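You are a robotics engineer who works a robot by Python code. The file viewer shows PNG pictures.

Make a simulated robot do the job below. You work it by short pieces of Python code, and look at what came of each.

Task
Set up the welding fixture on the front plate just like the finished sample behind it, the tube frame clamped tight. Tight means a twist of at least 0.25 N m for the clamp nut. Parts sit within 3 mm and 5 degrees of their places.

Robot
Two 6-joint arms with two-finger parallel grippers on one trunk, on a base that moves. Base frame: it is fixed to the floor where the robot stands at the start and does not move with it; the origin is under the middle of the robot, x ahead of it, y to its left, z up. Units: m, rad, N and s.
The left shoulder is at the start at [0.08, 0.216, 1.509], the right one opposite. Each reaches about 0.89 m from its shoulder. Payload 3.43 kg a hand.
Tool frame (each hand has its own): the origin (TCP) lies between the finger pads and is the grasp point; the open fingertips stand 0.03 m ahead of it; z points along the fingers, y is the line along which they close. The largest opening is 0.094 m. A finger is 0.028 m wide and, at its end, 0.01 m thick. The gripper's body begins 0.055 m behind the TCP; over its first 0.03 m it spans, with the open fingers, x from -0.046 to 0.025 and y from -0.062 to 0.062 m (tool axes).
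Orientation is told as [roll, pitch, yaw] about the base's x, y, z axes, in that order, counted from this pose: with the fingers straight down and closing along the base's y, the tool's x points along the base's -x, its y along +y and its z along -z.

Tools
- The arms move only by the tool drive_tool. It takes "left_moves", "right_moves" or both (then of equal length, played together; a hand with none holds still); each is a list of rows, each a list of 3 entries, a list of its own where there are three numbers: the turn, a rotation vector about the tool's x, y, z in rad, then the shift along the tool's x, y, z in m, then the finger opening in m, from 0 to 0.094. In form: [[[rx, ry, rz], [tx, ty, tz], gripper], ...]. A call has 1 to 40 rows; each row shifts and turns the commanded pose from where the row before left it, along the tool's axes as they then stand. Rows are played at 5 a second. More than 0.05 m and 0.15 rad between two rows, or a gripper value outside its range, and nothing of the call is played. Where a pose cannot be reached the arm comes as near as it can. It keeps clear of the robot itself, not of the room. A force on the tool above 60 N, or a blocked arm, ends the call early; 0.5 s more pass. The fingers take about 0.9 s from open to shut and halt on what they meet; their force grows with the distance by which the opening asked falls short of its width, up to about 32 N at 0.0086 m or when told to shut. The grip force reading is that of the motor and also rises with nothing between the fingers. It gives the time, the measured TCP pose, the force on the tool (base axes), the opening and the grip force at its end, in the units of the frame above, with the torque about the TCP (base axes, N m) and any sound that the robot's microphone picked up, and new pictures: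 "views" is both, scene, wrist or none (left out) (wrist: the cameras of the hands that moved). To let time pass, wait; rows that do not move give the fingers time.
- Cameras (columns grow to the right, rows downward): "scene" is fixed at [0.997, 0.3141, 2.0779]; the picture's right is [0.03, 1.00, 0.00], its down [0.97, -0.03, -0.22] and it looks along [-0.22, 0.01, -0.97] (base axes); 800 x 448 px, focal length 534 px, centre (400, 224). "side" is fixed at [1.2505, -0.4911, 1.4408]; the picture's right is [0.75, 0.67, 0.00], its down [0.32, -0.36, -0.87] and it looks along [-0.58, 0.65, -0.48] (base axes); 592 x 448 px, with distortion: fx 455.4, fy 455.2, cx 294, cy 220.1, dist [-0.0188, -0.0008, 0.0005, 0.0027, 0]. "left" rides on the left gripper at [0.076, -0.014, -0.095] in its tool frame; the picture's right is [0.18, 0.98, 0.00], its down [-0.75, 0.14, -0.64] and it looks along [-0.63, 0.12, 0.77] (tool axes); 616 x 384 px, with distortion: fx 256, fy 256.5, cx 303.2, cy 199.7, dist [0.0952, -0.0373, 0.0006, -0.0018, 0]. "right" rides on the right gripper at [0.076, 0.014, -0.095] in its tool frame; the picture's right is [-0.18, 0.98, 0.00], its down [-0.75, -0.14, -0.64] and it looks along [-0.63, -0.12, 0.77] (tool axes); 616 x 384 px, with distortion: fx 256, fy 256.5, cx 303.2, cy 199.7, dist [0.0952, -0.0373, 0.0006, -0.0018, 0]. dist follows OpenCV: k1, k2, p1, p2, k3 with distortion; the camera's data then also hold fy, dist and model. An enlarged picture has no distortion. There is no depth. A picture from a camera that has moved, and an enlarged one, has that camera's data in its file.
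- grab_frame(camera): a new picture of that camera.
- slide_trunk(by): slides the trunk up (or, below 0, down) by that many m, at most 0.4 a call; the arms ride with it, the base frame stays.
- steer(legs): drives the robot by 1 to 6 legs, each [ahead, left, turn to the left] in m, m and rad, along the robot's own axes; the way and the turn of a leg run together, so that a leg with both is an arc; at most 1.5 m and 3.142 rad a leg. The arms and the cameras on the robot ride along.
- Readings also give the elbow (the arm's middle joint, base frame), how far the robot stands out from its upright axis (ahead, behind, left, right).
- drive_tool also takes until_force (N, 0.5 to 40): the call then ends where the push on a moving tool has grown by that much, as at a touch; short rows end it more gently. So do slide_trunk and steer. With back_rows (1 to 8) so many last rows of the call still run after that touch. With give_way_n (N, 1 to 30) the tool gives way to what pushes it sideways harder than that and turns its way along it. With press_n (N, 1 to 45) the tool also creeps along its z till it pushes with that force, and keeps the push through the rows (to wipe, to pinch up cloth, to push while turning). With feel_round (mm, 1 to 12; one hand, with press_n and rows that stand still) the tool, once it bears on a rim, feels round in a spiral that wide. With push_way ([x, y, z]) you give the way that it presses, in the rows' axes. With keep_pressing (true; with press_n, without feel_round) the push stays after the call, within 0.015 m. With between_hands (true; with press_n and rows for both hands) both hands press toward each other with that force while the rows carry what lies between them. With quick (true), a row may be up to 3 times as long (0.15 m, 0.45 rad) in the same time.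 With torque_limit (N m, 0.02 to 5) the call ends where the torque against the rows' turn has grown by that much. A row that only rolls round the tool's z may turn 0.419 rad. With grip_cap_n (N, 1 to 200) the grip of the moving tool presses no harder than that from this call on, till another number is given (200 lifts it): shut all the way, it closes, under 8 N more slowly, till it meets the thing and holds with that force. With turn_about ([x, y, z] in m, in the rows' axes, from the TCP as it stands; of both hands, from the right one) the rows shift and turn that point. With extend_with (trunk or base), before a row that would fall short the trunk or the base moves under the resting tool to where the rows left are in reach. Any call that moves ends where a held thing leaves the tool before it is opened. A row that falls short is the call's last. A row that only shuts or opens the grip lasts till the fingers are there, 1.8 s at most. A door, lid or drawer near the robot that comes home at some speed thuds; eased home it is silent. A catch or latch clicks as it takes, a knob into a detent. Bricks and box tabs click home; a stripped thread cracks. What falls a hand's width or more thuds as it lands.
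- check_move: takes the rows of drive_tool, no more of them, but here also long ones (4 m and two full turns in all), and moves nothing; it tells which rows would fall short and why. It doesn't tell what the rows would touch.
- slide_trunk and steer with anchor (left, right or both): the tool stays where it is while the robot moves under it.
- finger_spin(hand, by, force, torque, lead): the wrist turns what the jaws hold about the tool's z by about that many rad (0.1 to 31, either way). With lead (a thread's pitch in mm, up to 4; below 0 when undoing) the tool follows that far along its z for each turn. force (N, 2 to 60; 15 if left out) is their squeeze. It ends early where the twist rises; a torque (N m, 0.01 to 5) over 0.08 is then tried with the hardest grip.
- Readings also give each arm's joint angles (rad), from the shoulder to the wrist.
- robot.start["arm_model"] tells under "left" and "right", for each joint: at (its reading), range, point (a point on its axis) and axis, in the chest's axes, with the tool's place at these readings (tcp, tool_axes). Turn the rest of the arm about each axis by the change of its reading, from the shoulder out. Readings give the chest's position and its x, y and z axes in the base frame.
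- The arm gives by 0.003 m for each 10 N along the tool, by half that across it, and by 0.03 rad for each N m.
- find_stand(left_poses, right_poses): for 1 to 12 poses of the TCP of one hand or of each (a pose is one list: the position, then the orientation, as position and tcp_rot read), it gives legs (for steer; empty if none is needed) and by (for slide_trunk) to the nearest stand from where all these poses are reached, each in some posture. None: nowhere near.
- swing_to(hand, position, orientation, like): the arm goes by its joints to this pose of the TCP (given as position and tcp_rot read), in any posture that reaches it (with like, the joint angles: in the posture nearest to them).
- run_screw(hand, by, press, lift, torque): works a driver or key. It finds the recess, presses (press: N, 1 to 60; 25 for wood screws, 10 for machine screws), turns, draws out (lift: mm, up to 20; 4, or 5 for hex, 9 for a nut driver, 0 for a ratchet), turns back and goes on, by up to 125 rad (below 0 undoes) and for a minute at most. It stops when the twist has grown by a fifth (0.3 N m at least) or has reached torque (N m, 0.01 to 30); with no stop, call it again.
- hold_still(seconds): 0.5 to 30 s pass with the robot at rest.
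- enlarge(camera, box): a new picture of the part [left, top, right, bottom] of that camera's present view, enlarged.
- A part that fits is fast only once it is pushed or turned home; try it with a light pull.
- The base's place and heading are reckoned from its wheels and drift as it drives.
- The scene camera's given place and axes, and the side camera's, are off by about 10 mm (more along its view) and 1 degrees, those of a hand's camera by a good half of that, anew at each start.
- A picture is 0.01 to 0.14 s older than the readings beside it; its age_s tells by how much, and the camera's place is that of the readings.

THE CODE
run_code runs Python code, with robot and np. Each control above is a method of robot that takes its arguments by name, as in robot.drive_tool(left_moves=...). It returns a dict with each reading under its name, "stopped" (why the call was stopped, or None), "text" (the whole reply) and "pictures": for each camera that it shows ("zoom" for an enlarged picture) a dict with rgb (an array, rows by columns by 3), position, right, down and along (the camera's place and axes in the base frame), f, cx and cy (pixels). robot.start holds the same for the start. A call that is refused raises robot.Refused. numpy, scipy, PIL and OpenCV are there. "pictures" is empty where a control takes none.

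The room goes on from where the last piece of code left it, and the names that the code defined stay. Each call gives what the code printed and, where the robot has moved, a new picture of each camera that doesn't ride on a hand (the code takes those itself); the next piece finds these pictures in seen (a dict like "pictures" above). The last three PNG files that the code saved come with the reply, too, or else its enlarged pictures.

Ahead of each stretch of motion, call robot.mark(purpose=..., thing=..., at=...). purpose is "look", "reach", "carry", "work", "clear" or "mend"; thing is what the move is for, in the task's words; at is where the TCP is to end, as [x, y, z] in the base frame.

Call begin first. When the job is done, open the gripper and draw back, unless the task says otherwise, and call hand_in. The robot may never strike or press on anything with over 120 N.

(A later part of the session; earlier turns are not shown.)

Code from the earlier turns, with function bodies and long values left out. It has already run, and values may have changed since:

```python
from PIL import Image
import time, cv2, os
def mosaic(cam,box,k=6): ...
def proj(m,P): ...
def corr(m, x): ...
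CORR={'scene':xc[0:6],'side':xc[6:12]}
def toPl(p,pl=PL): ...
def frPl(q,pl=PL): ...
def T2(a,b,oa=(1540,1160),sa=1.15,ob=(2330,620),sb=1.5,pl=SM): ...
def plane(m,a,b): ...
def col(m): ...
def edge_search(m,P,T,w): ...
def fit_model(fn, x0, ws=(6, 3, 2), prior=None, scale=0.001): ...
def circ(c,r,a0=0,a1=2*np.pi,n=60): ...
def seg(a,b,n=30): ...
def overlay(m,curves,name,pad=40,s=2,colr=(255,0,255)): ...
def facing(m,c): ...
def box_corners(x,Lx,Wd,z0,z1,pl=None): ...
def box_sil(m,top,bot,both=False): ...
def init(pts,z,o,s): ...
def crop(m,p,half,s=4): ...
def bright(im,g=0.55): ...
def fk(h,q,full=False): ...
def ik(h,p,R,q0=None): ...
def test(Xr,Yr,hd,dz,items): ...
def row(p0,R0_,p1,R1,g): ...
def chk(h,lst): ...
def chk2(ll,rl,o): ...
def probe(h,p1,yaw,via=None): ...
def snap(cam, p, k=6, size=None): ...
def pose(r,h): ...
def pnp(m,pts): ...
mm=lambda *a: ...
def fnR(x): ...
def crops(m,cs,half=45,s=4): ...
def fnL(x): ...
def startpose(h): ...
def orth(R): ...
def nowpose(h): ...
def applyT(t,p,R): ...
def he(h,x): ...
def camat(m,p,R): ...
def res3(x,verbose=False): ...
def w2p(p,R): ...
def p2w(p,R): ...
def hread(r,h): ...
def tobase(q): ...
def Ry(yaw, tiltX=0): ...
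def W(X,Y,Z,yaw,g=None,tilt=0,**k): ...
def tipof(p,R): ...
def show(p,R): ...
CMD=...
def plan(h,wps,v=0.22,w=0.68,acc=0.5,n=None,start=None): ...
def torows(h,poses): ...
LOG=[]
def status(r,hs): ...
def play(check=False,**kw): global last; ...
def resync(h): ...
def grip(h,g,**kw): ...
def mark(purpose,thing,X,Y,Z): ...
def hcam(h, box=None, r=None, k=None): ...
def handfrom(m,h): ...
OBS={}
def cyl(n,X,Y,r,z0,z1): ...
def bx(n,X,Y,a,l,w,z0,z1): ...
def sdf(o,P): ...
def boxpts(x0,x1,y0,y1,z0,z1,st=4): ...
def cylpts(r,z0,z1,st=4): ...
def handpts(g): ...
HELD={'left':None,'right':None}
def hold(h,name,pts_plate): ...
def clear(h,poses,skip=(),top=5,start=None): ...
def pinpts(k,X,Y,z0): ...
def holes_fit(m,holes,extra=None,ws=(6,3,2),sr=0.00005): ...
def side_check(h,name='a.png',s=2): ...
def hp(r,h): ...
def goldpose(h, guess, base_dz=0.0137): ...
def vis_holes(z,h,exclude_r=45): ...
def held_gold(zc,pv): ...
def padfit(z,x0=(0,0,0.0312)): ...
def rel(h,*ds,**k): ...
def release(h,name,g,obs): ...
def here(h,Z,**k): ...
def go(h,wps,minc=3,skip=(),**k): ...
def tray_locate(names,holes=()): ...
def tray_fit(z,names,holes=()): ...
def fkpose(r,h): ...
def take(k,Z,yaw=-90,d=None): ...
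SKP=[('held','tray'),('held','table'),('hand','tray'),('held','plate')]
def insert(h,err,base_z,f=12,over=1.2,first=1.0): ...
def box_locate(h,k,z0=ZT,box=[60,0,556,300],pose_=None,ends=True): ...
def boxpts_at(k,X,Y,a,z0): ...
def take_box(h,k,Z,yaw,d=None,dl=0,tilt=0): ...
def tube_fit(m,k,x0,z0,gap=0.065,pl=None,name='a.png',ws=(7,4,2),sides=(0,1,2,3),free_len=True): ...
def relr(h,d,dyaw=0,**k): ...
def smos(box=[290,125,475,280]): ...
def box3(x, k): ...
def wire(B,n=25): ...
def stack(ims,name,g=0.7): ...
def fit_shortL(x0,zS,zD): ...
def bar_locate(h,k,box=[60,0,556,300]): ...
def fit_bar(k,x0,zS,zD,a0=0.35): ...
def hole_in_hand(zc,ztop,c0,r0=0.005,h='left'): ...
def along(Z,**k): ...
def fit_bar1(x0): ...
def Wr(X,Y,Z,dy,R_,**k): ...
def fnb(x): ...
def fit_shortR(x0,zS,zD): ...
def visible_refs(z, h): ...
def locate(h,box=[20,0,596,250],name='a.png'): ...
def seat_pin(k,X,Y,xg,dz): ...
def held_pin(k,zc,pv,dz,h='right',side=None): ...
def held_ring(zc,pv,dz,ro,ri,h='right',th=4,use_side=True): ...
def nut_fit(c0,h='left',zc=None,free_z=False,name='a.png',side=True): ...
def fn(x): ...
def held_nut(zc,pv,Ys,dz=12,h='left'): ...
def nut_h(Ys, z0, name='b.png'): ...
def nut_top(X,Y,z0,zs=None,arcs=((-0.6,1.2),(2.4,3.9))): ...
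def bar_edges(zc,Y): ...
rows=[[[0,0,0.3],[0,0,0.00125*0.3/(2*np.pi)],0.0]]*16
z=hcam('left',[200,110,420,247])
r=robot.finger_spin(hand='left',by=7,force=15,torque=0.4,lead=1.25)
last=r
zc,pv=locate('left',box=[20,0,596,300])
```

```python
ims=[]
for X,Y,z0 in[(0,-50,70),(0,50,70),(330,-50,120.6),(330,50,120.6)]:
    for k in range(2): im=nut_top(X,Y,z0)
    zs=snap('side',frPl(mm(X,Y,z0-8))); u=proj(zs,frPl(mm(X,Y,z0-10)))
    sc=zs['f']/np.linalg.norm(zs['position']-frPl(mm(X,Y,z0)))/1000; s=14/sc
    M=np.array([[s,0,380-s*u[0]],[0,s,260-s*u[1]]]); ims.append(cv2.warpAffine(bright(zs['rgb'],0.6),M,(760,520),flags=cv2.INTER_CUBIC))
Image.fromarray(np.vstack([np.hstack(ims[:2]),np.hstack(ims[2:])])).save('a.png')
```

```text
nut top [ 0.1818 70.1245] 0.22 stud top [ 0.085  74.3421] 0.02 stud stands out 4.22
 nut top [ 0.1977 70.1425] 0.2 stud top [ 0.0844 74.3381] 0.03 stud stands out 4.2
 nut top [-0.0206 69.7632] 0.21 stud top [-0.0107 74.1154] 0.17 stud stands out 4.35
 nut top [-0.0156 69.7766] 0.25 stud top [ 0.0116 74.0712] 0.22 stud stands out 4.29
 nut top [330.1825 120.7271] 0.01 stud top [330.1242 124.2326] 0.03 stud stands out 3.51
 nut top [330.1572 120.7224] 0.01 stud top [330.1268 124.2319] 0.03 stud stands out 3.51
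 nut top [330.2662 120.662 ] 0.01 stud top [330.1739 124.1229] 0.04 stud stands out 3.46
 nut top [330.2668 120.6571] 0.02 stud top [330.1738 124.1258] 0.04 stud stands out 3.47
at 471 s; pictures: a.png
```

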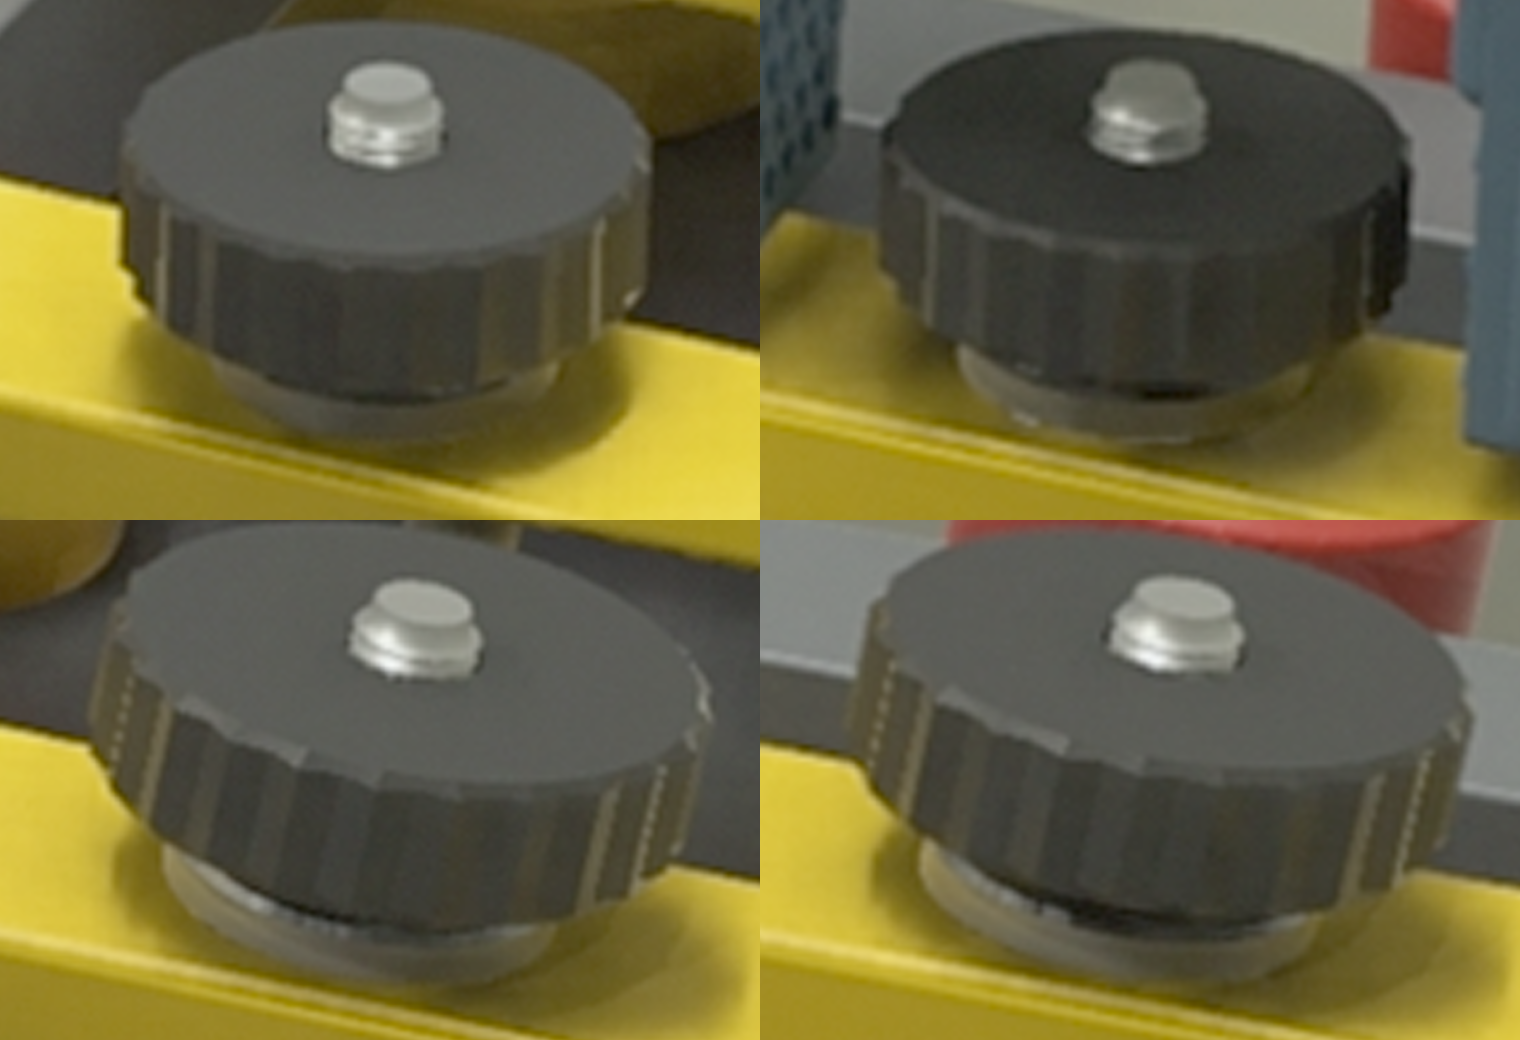

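```python
def barz(X,Y,Z0,ang=0,Yc=None):
    Yc=Y if Yc is None else Yc
    out=[]
    for dx in(-45,45):
        zs=snap('side',frPl(mm(X+dx,Y,Z0)))
        def fn(x):
            P=lambda a,b,z: frPl(mm(X+a,Yc+b+a*np.tan(np.radians(ang)),0)+[0,0,z])
            return [(zs,*seg(P(dx-14,15,x[0]),P(dx+14,15,x[0]),40)),(zs,*seg(P(dx-14,-15,x[1]),P(dx+14,-15,x[1]),40))]
        x,e,n=fit_model(fn,[Z0/1000,(Z0-12)/1000],ws=(4,2)); out+=list(np.round(x*1000,2))
    print(X,Y,'far top edge / near bottom edge',out)
for k in range(2):
    barz(0,-50,51,-0.55,-49.65); barz(0,50,51,0,49.65); barz(330,-50,101); barz(330,50,101)
def washz(X,Y,Z0):
    zs=snap('side',frPl(mm(X,Y,Z0)))
    def fn(x):
        c=frPl([x[0],Y/1000,x[1]]); a=facing(zs,c); return [(zs,*circ(c,0.0117,a-0.9,a+0.9))]
    x,e,n=fit_model(fn,[X/1000,Z0/1000],ws=(4,2)); print('washer bottom',x*1000,e)
for a in[(0,-50,51),(0,50,51),(330,-50,101),(330,50,101)]: washz(*a)
```

```text
0 -50 far top edge / near bottom edge [np.float64(50.55), np.float64(39.88), np.float64(50.67), np.float64(39.95)]
0 50 far top edge / near bottom edge [np.float64(50.38), np.float64(39.8), np.float64(50.51), np.float64(39.62)]
330 -50 far top edge / near bottom edge [np.float64(101.12), np.float64(90.08), np.float64(101.15), np.float64(90.23)]
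330 50 far top edge / near bottom edge [np.float64(101.07), np.float64(89.84), np.float64(101.17), np.float64(89.97)]
0 -50 far top edge / near bottom edge [np.float64(50.56), np.float64(39.9), np.float64(50.67), np.float64(39.98)]
0 50 far top edge / near bottom edge [np.float64(50.35), np.float64(39.83), np.float64(50.5), np.float64(39.62)]
330 -50 far top edge / near bottom edge [np.float64(101.12), np.float64(90.09), np.float64(101.15), np.float64(90.24)]
330 50 far top edge / near bottom edge [np.float64(101.07), np.float64(89.84), np.float64(101.16), np.float64(89.98)]
washer bottom [-2.6456 49.7774] 0.3267583348953188
washer bottom [-1.5731 49.405 ] 0.3816011121835928
washer bottom [332.3673 100.1644] 0.4104270290516038
washer bottom [332.6751 100.2245] 0.4328458047002822
at 471 s; pictures: 705_zoom.png, 706_zoom.png, 707_zoom.png
```

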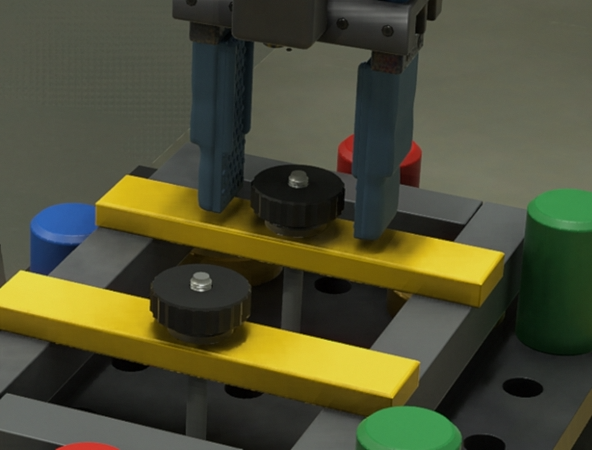

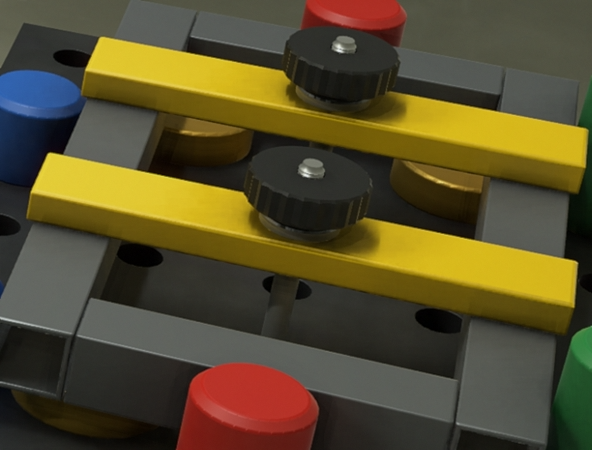

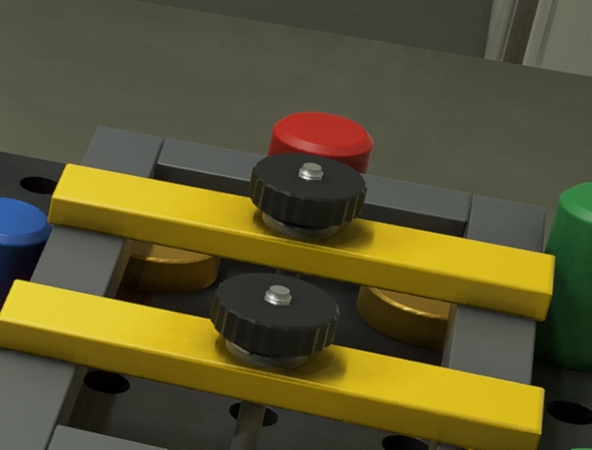

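```python
HELD['left']=None; OBS['nutB']=('c',0,50,19,55,70.2); OBS['nutA']=('c',0,-50,19,55,70.2)
wps=[W(1,10,62,-89,b=0.03),W(1.0,-50,58.5,-90)]
pl=plan('left',wps,v=0.12); c=clear('left',pl,skip=SKP); ok=play(check=True,left=pl); assert ok and c>3
mark('reach','first clamp nut',0,-50,58)
r=play(left=pl); assert not r['stopped']
xn=nut_fit([tipof(*hp(last,'left'))[0]-0.3,-50,70.5])
zc,pv=locate('left',name=None)
```

```text
clear: [(6.4, 'hand', 'bar2', 'row1'), (7.2, 'hand', 'nutA', 'row6'), (7.3, 'hand', 'nutB', 'row1'), (7.5, 'hand', 'bar1', 'row6'), (14.5, 'hand', 'wash1', 'row1')]
6 rows: every row is in reach
 left: fk tip [ -0.3  -49.47  58.06] rpy [ -0.13   0.24 -90.08] | fk-cmd [-1.23  0.4  -0.44] read-fk [ 1.1 -0.6 -0.4] F [ 0.5 -0.5 -0.5] T [-0.02 -0.03  0.02] w 54.5 gf 0.2
 t 472.3 stopped: None trunk [-0.84, 0.0] ["left joints allow a turn about the tool's z of: [2.443, -3.491]"]
 nut by hand cam [  0.0263 -49.462    4.3462  17.9366] 0.3303333205976464
 in tool frame [ 0.0636  0.2982 17.5602]
 vis 12 refs tip [ -0.46 -49.82  57.46] rpy [ -0.13   0.24 -90.08] vis-fk [-0.16 -0.34 -0.6 ]
at 472 s; pictures: scene, side, a.png
```

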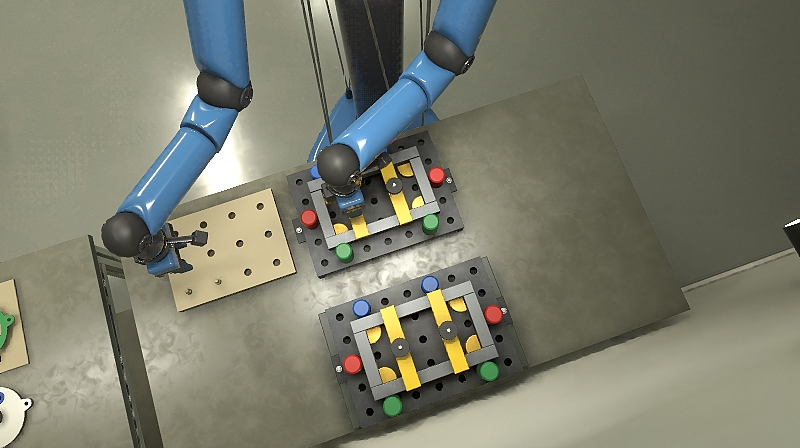

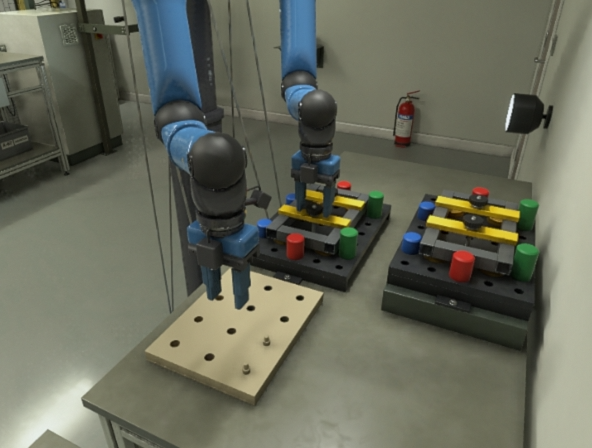

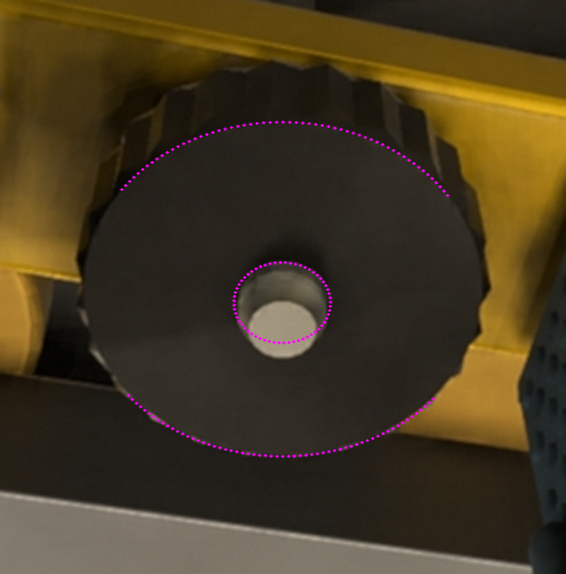

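```python
mark('work','first clamp nut',0,-50,58)
r=grip('left',0); print(r['left_wrist_torque']); y0=r['left_joint angles'][6]
rows=[[[0,0,0.04],[0,0,0.00125*0.04/(2*np.pi)],0.0]]*35
r=robot.drive_tool(left_moves=rows,torque_limit=0.38); last=r; LOG.append(r); resync('left'); status(r,['left']); print('turned',y0-r['left_joint angles'][6])
z=hcam('left',[200,110,420,247]); Image.fromarray(cv2.resize(bright(z['rgb'],0.65),None,fx=1.5,fy=1.5)).save('a.png')
```

```text
left: fk tip [  0.69 -49.51  58.48] rpy [ -0.1    0.19 -89.97] | fk-cmd [-0.25  0.38 -0.03] read-fk [ 0.6 -0.8 -0.8] F [-1.   0.4  0.8] T [-0.04  0.02 -0.04] w 36.5 gf 32.2
 t 473.4 stopped: None trunk [-0.84, 0.0] ["left joints allow a turn about the tool's z of: [2.443, -3.491]"]
[-0.04, 0.01, -0.04]
 left: fk tip [  1.35 -49.71  58.35] rpy [ -0.06   0.29 -95.44] | fk-cmd [0. 0. 0.] read-fk [-0.  -0.6 -0.7] F [-1.2  1.3 -0.3] T [-0.06 -0.39 -0.11] w 36.5 gf 32.6
 t 474.7 stopped: stopped in row 3 (left hand): the torque grew by the amount asked; the commanded pose is now the measured one trunk [-0.84, 0.0] ["left joints allow a turn about the tool's z of: [2.269, -3.491]", 'stopped in row 3 (left hand): the torque grew by the amount asked; the commanded pose is now the measured one']
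turned 0.09599999999999997
at 475 s; pictures: scene, side, a.png
```

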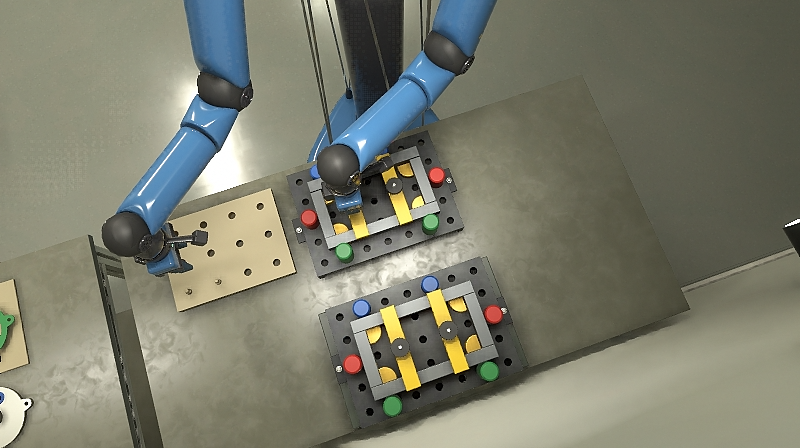

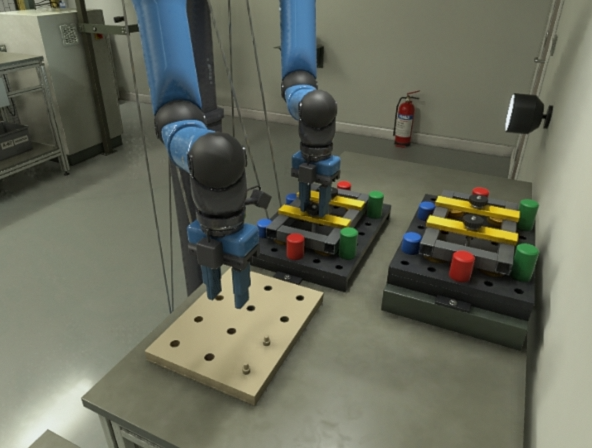

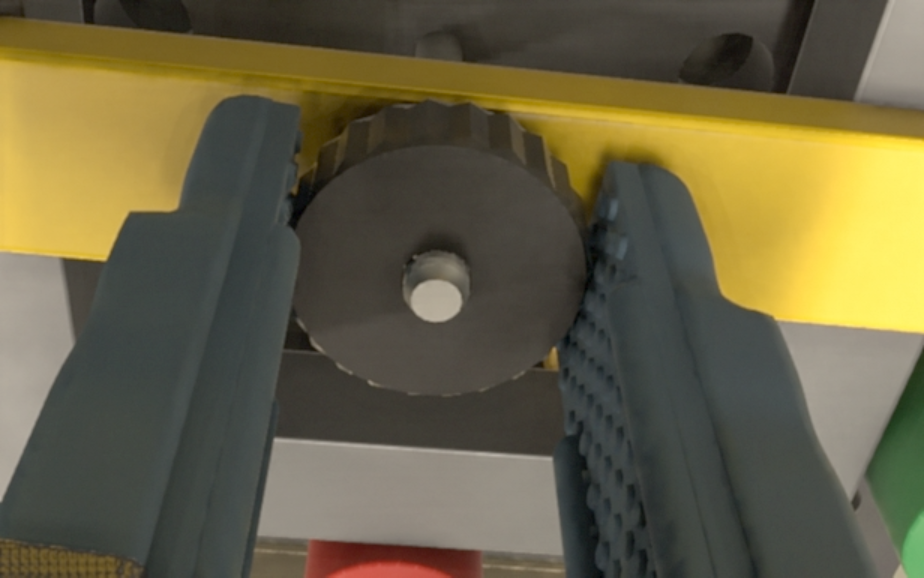

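```python
y0=last['left_joint angles'][6]
rows=[[[0,0,0.02],[0,0,0],0.0]]*3+[[[0,0,0],[0,0,0],0.0]]*1
r=robot.drive_tool(left_moves=rows,torque_limit=0.75); last=r; LOG.append(r); resync('left'); status(r,['left']); print('turned',y0-r['left_joint angles'][6],r['left_wrist_torque'])
z=hcam('left',[200,110,420,247]); Image.fromarray(cv2.resize(bright(z['rgb'],0.65),None,fx=1.5,fy=1.5)).save('a.png')
```

```text
left: fk tip [  0.64 -50.14  58.35] rpy [ -0.08   0.29 -98.14] | fk-cmd [0. 0. 0.] read-fk [-0.5 -1.9 -1. ] F [-1.4 -0.7  0.9] T [ 0.04 -0.05  0.23] w 36.4 gf 32.1
 t 476.2 stopped: None trunk [-0.84, 0.0] ["left joints allow a turn about the tool's z of: [2.269, -3.665]"]
turned 0.04500000000000004 [0.05, -0.04, 0.23]
at 476 s; pictures: scene, side, a.png
```

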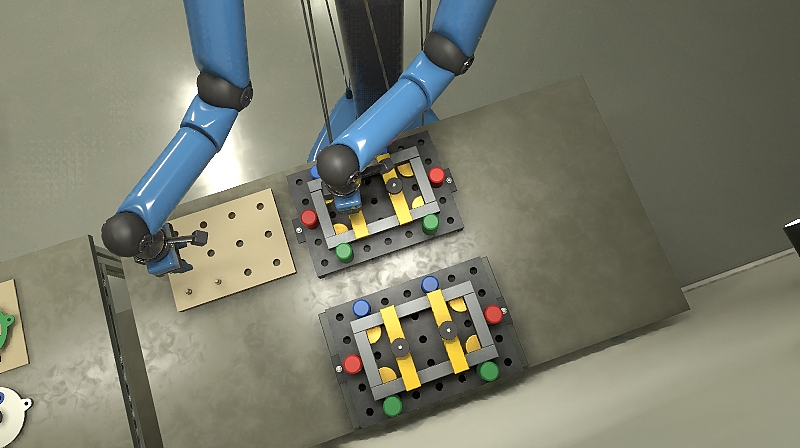

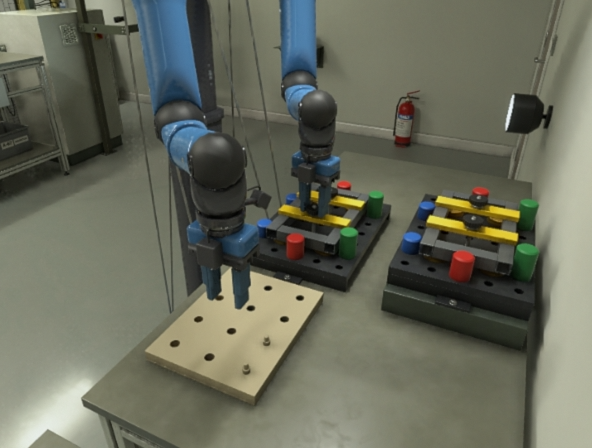

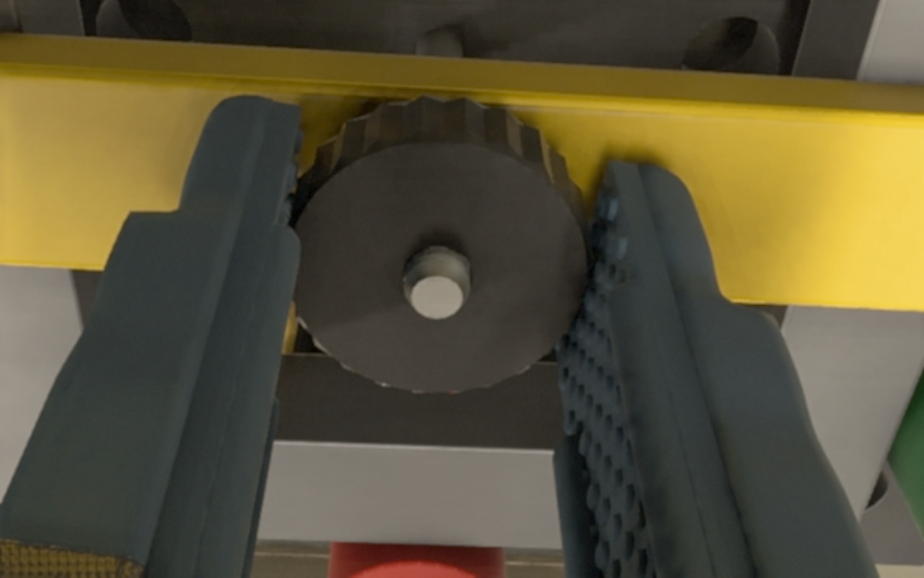

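```python
for k in range(3):
    r=robot.hold_still(seconds=0.5); last=r; print(r['clock'],r['left_wrist_torque'],r['left_joint angles'][6],r['left_width'])
```

```text
476.7 [-0.06, -0.08, 0.23] -0.688 0.0364
477.2 [0.03, -0.15, 0.21] -0.689 0.0364
477.7 [-0.13, 0.15, 0.08] -0.691 0.0364
at 478 s; pictures: scene, side
```

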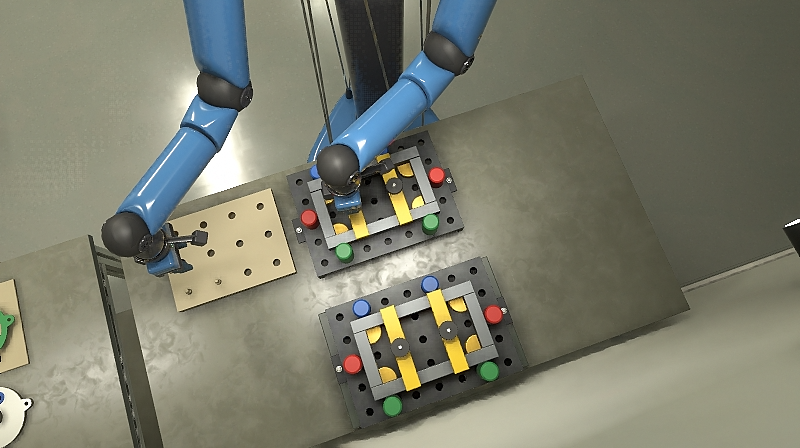

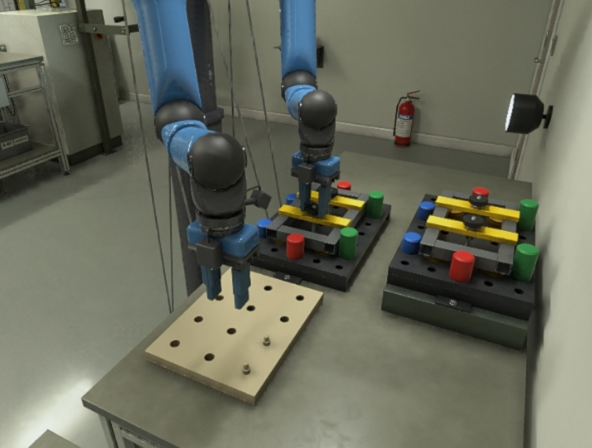

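```python
y0=last['left_joint angles'][6]
rows=[[[0,0,0.05],[0,0,0.00125*0.05/(2*np.pi)],0.0]]*32
r=robot.drive_tool(left_moves=rows,torque_limit=0.42); last=r; LOG.append(r); resync('left'); status(r,['left']); print('turned',y0-r['left_joint angles'][6],r['left_wrist_torque'])
z=hcam('left',[200,110,420,247]); Image.fromarray(cv2.resize(bright(z['rgb'],0.65),None,fx=1.5,fy=1.5)).save('a.png')
```

```text
left: fk tip [  0.14 -50.45  58.36] rpy [  -0.14    0.3  -117.66] | fk-cmd [0. 0. 0.] read-fk [-0.1 -1.5 -1.1] F [ 0.1  0.5 -0.7] T [-0.04 -0.5  -0.16] w 35.3 gf 32.1
 t 480.4 stopped: stopped in row 8 (left hand): the torque grew by the amount asked; the commanded pose is now the measured one trunk [-0.84, 0.0] ["left joints allow a turn about the tool's z of: [1.92, -4.014]", 'stopped in row 8 (left hand): the torque grew by the amount asked; the commanded pose is now the measured one']
turned 0.33399999999999996 [0.11, -0.49, -0.16]
at 480 s; pictures: scene, side, a.png
```

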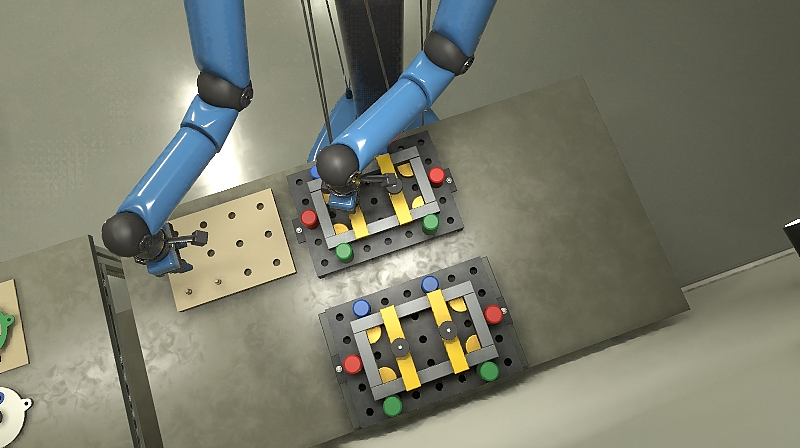

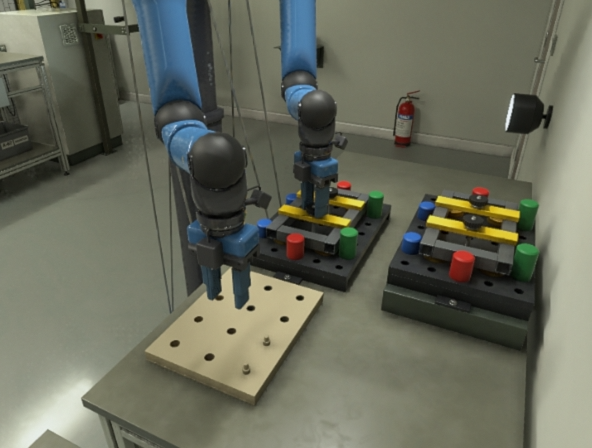

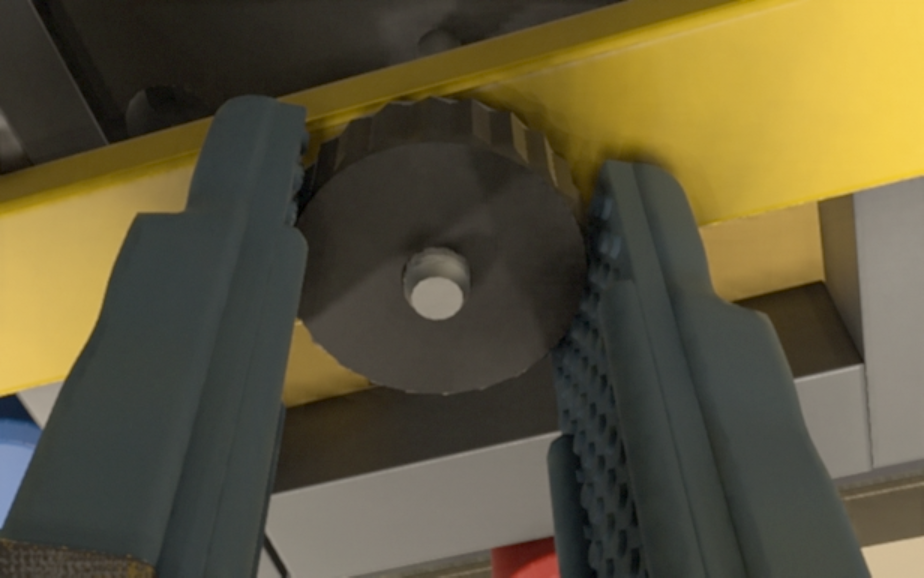

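```python
mark('clear','first clamp nut',40,400,90)
r=grip('left',56); resync('left'); assert r['left_width']>0.05
t=tipof(*CMD['left'][:2])
wps=[W(t[0],t[1],92,-117,b=0.012,v=0.12),W(20,150,95,-100,b=0.05),W(40,400,90,-70)]
pl=plan('left',wps); c=clear('left',pl,skip=SKP); ok=play(check=True,left=pl); assert ok and c>3
r=play(left=pl); assert not r['stopped']
m=smos([270,120,545,440]); Image.fromarray(m['rgb']).save('a.png'); print(m['rgb'].shape)
```

```text
left: fk tip [  0.57 -50.28  57.72] rpy [  -0.08    0.39 -117.24] | fk-cmd [ 0.38  0.15 -0.63] read-fk [-0.4 -1.8 -0.9] F [-0.2  0.9  0.2] T [ 0.03 -0.05  0.  ] w 56.6 gf 0.0
 t 481.1 stopped: None trunk [-0.84, 0.0] ["left joints allow a turn about the tool's z of: [1.92, -4.014]"]
 clear: [(8.4, 'hand', 'nutA', 'row1'), (8.5, 'hand', 'bar1', 'row1'), (16.0, 'hand', 'wash2', 'row1'), (21.1, 'hand', 'stud2', 'row4'), (22.8, 'hand', 'nutB', 'row4')]
14 rows: every row is in reach
 left: fk tip [ 38.22 400.87  88.37] rpy [  0.24  -0.01 -69.86] | fk-cmd [-1.9   0.83 -1.63] read-fk [ 0.1 -1.2 -0.1] F [ 0.2 -0.8  0. ] T [-0.02  0.01 -0.03] w 56.6 gf 0.0
 t 485.0 stopped: None trunk [-0.84, 0.0] ["left joints allow a turn about the tool's z of: [1.396, -4.538]"]
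(1919, 1650, 3)
at 485 s; pictures: scene, side, a.png
```

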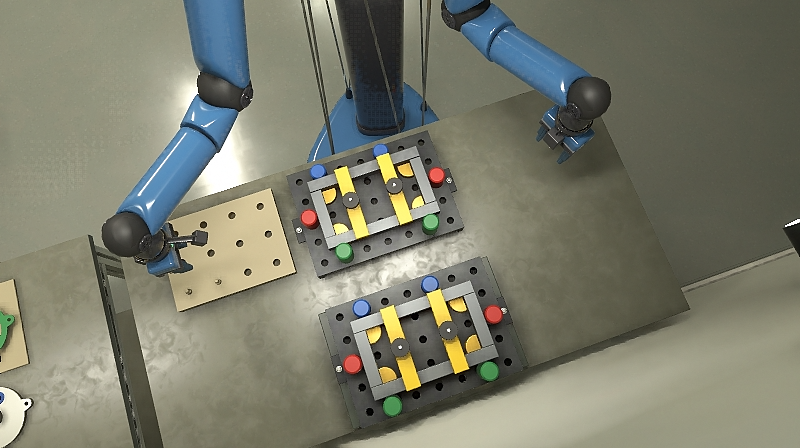

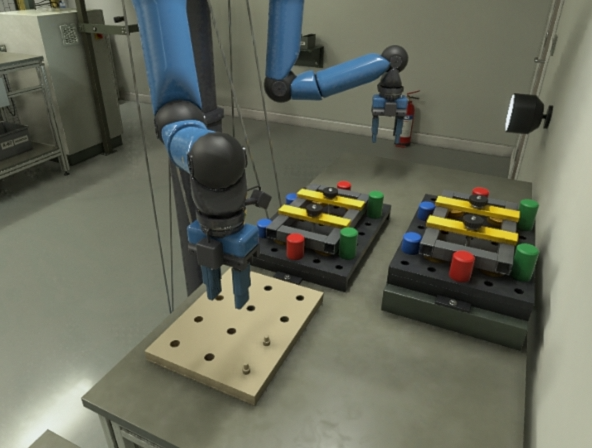

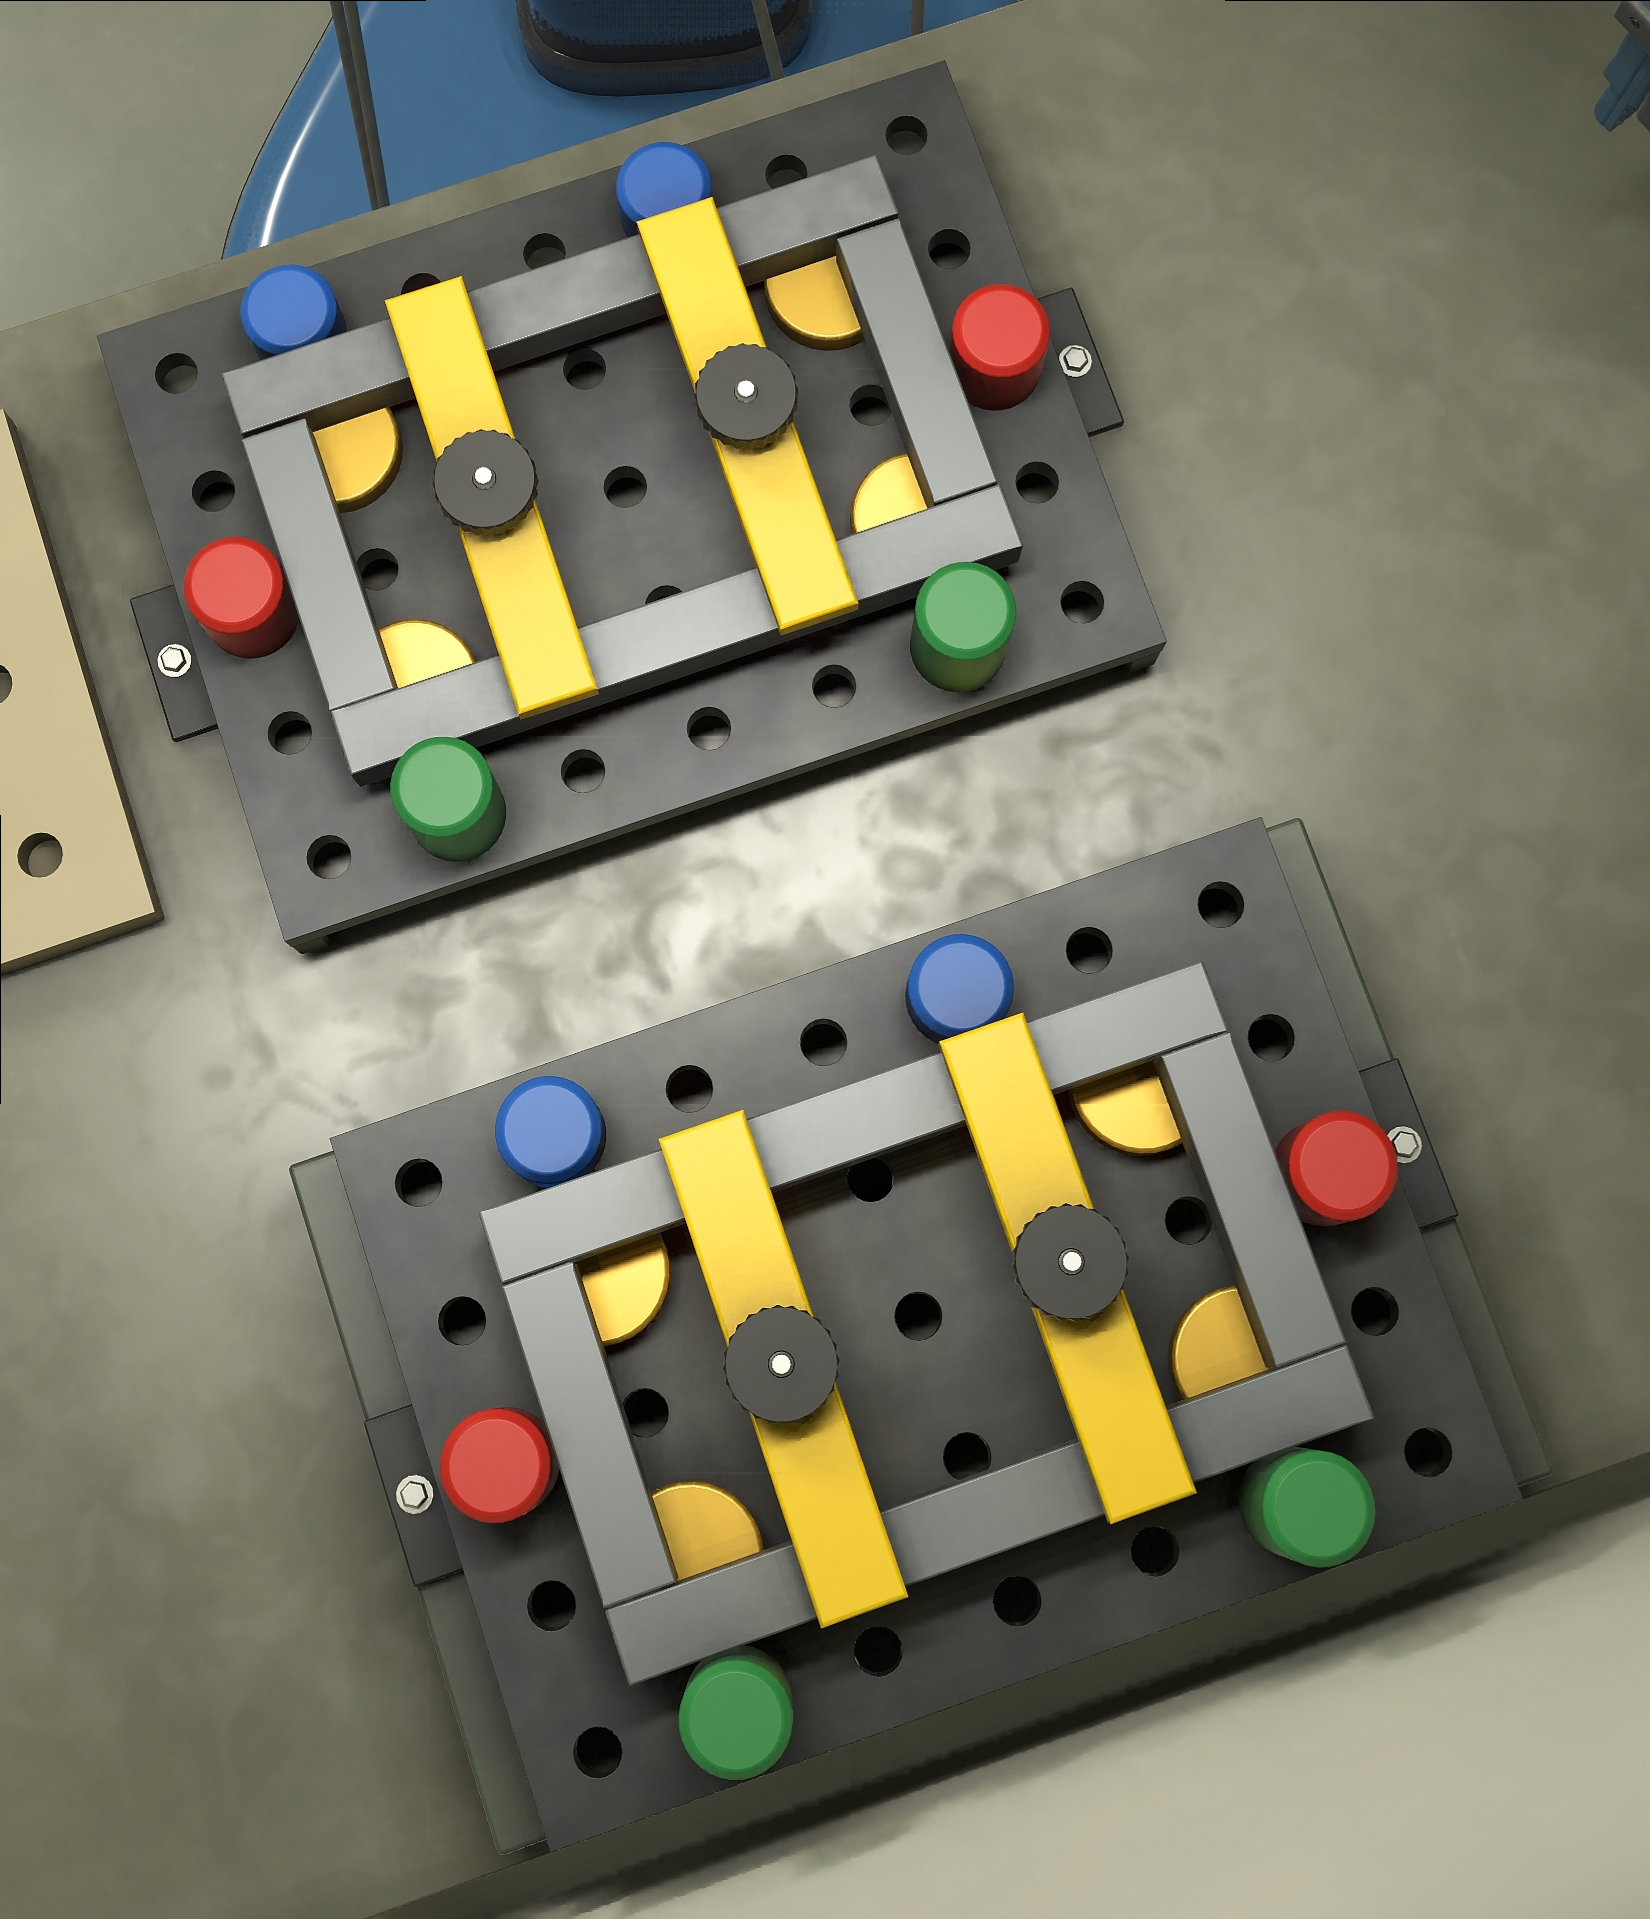

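```python
def rect(m,X0,Z,s=4):
    Xs,Ys=np.meshgrid(np.arange(-130*s,130*s)/s,np.arange(-180*s,180*s)/s,indexing='ij')
    P=np.stack([Xs+X0,Ys,np.full_like(Xs,Z)],-1).reshape(-1,3)/1000
    u=proj(m,frPl(P)).reshape(*Xs.shape,2).astype(np.float32)
    return cv2.remap(m['rgb'],u[...,0],u[...,1],cv2.INTER_CUBIC)
A=rect(m,0,39); B=rect(m,330.2,89)
Image.fromarray(((A.astype(float)+B)/2).astype(np.uint8)).save('a.png')
def boxfit(X0,Z0,cx,cy,ang,L,Wd,Z,ends=(0,1),along=None):
    def fn(x):
        c,s=np.cos(x[2]),np.sin(x[2]); P=lambda a,b: frPl(np.array([X0/1000+x[0]+c*a/1000-s*b/1000,x[1]+s*a/1000+c*b/1000,(Z0+Z)/1000]))
        o=[]
        for a0,a1 in along:
            for sg in(-1,1): o.append((m,*seg(P(a0,sg*Wd/2),P(a1,sg*Wd/2),20)))
        for sg in(-1,1): o.append((m,*seg(P(sg*L/2,-Wd/2+3),P(sg*L/2,Wd/2-3),20)))
        return o
    x,e,n=fit_model(fn,[cx/1000,cy/1000,np.radians(ang)],ws=(5,3,2)); return np.round([x[0]*1000,x[1]*1000,np.degrees(x[2])],2),round(e,2)
for nm,a,al in[('tubeA',(-68.3,0,90,260,25,39),[(-75,-68),(-30,28),(72,100)]),('tubeB',(68,0,90,260,25,39),[(-75,-68),(-30,28),(68,78)]),('shortL',(0,117.7,0,109,25,39),[(-50,-22),(22,50)]),('shortR',(0.5,-118,0,109,25,39),[(-50,-22),(22,50)]),('bar1',(0,-50,0,166,30,51),[(-78,-25),(25,78)]),('bar2',(0,50,0,166,30,51),[(-78,-25),(25,78)])]:
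    print(nm,'front',*boxfit(0,0,*a,along=al),'sample',*boxfit(330.2,50,*a,along=al))
for nm,X,Y,H in[('blue1',-100,-100,32),('blue2',-100,50,32),('red1',0,-150,46),('red2',0,150,46),('green1',100,-100,60),('green2',100,100,60)]:
    o=[]
    for X0,Z0 in((0,0),(330.2,50)):
        fn=lambda x:[(m,*circ(frPl([x[0],x[1],(Z0+H)/1000]),x[2],n=60))]
        x,e,n=fit_model(fn,[(X0+X)/1000,Y/1000,0.015],ws=(3,2)); o.append(np.round(x*1000-[X0,0,0],2))
    print(nm,*o)
d=corr(mosaic('side',[240,170,400,290]),CORR['side']); Image.fromarray(bright(d['rgb'],0.8)).save('b.png')
```

```text
tubeA front [-68.85  -0.22  90.42] 0.45 sample [-68.74  -0.03  90.01] 0.6
tubeB front [68.   -0.02 90.24] 0.4 sample [67.99 -0.2  90.02] 0.24
shortL front [ -0.45 117.36   0.39] 0.62 sample [ -0.24 118.     0.44] 0.46
shortR front [   1.21 -117.61    0.23] 0.18 sample [   0.91 -116.67    0.03] 0.39
bar1 front [ -0.31 -49.72  -0.48] 0.23 sample [ -0.13 -49.84  -0.  ] 0.0
bar2 front [ 0.78 49.42 -0.02] 0.24 sample [-0.15 50.11  0.01] 0.03
blue1 [ -99.47 -100.12   14.97] [-100.24  -99.83   14.73]
blue2 [-100.15   50.32   14.82] [-100.24   50.13   14.74]
red1 [   0.48 -149.64   14.83] [  -0.28 -149.83   14.82]
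red2 [  0.6  150.28  14.81] [ -0.33 150.16  14.8 ]
green1 [100.03 -99.39  14.72] [ 99.75 -99.79  14.83]
green2 [100.48  99.61  14.73] [ 99.67 100.24  14.85]
at 485 s; pictures: a.png, b.png
```

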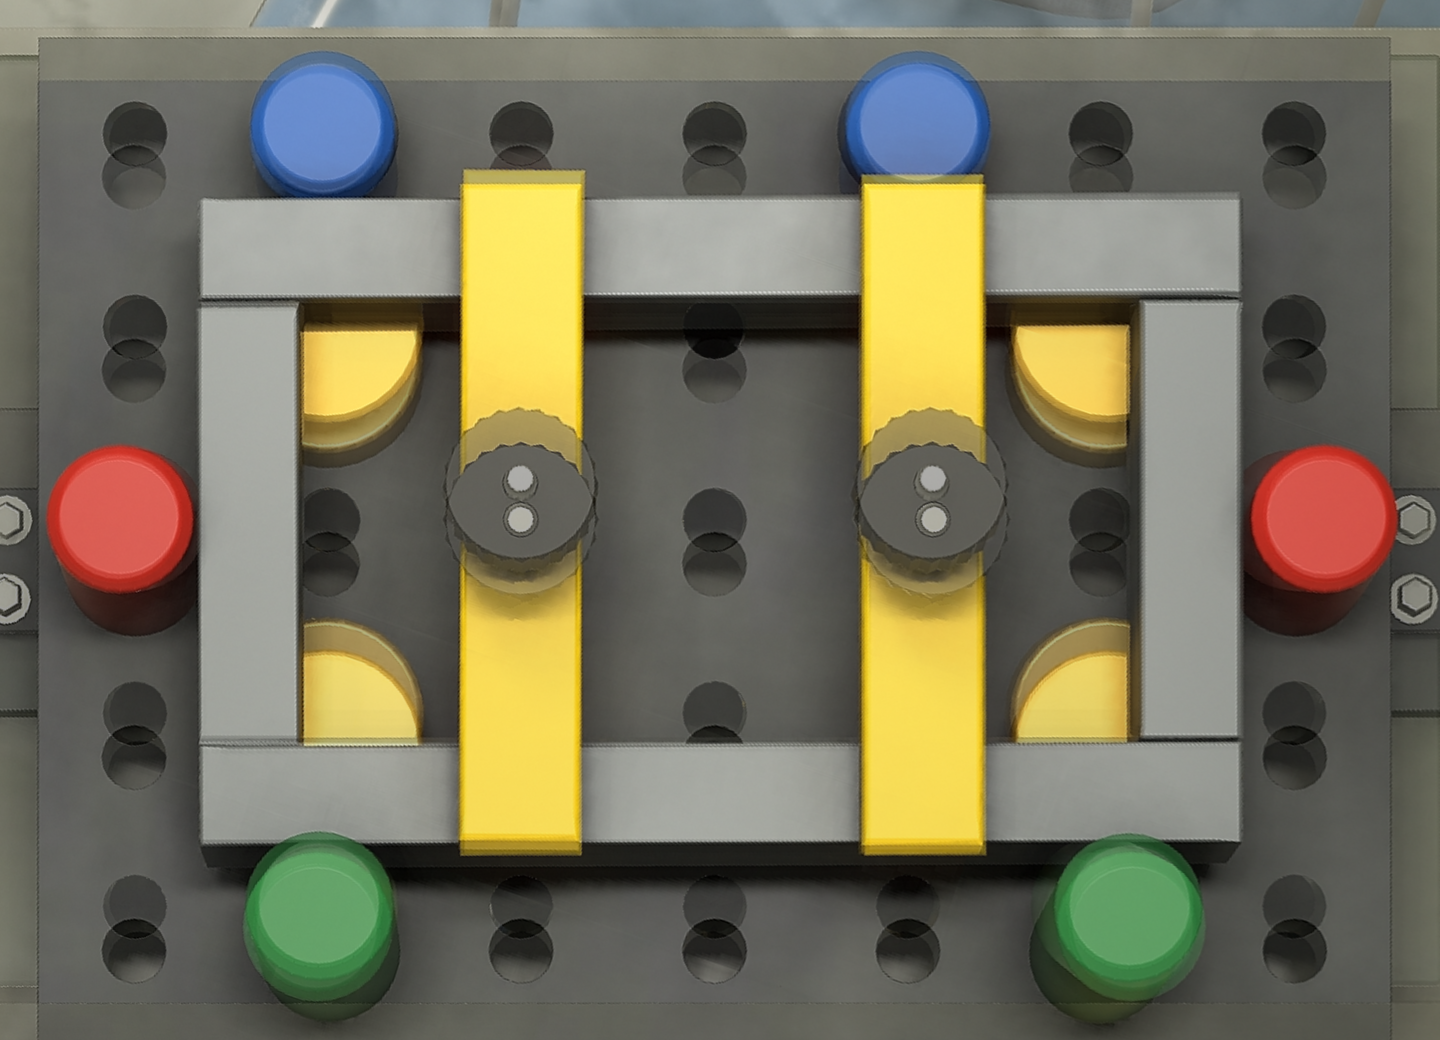

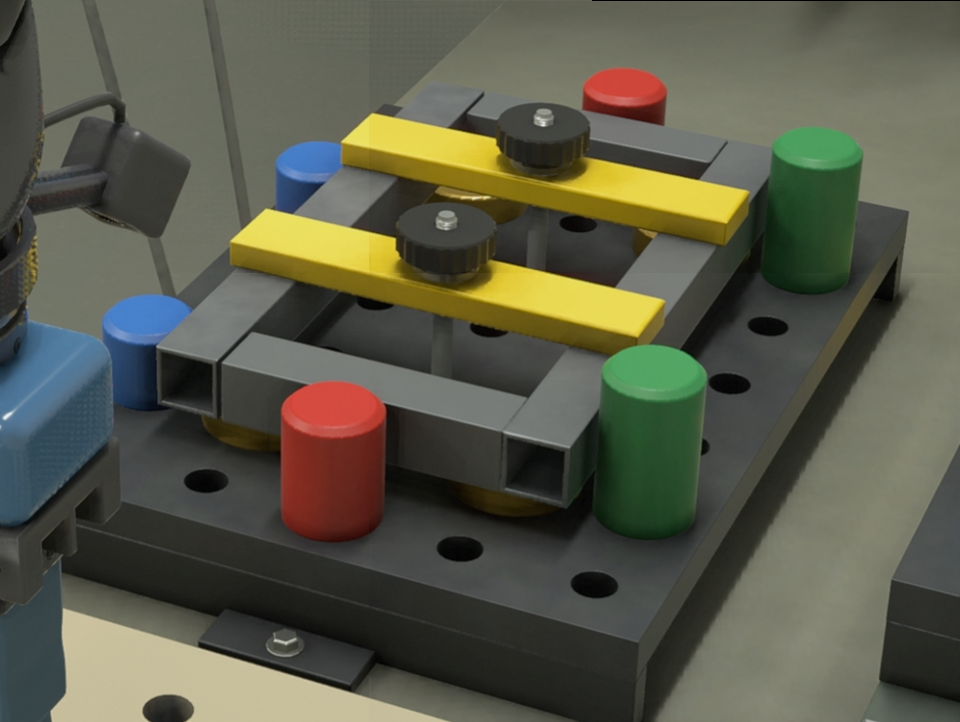

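Request:
hand_in()

```text
Handed in.
```

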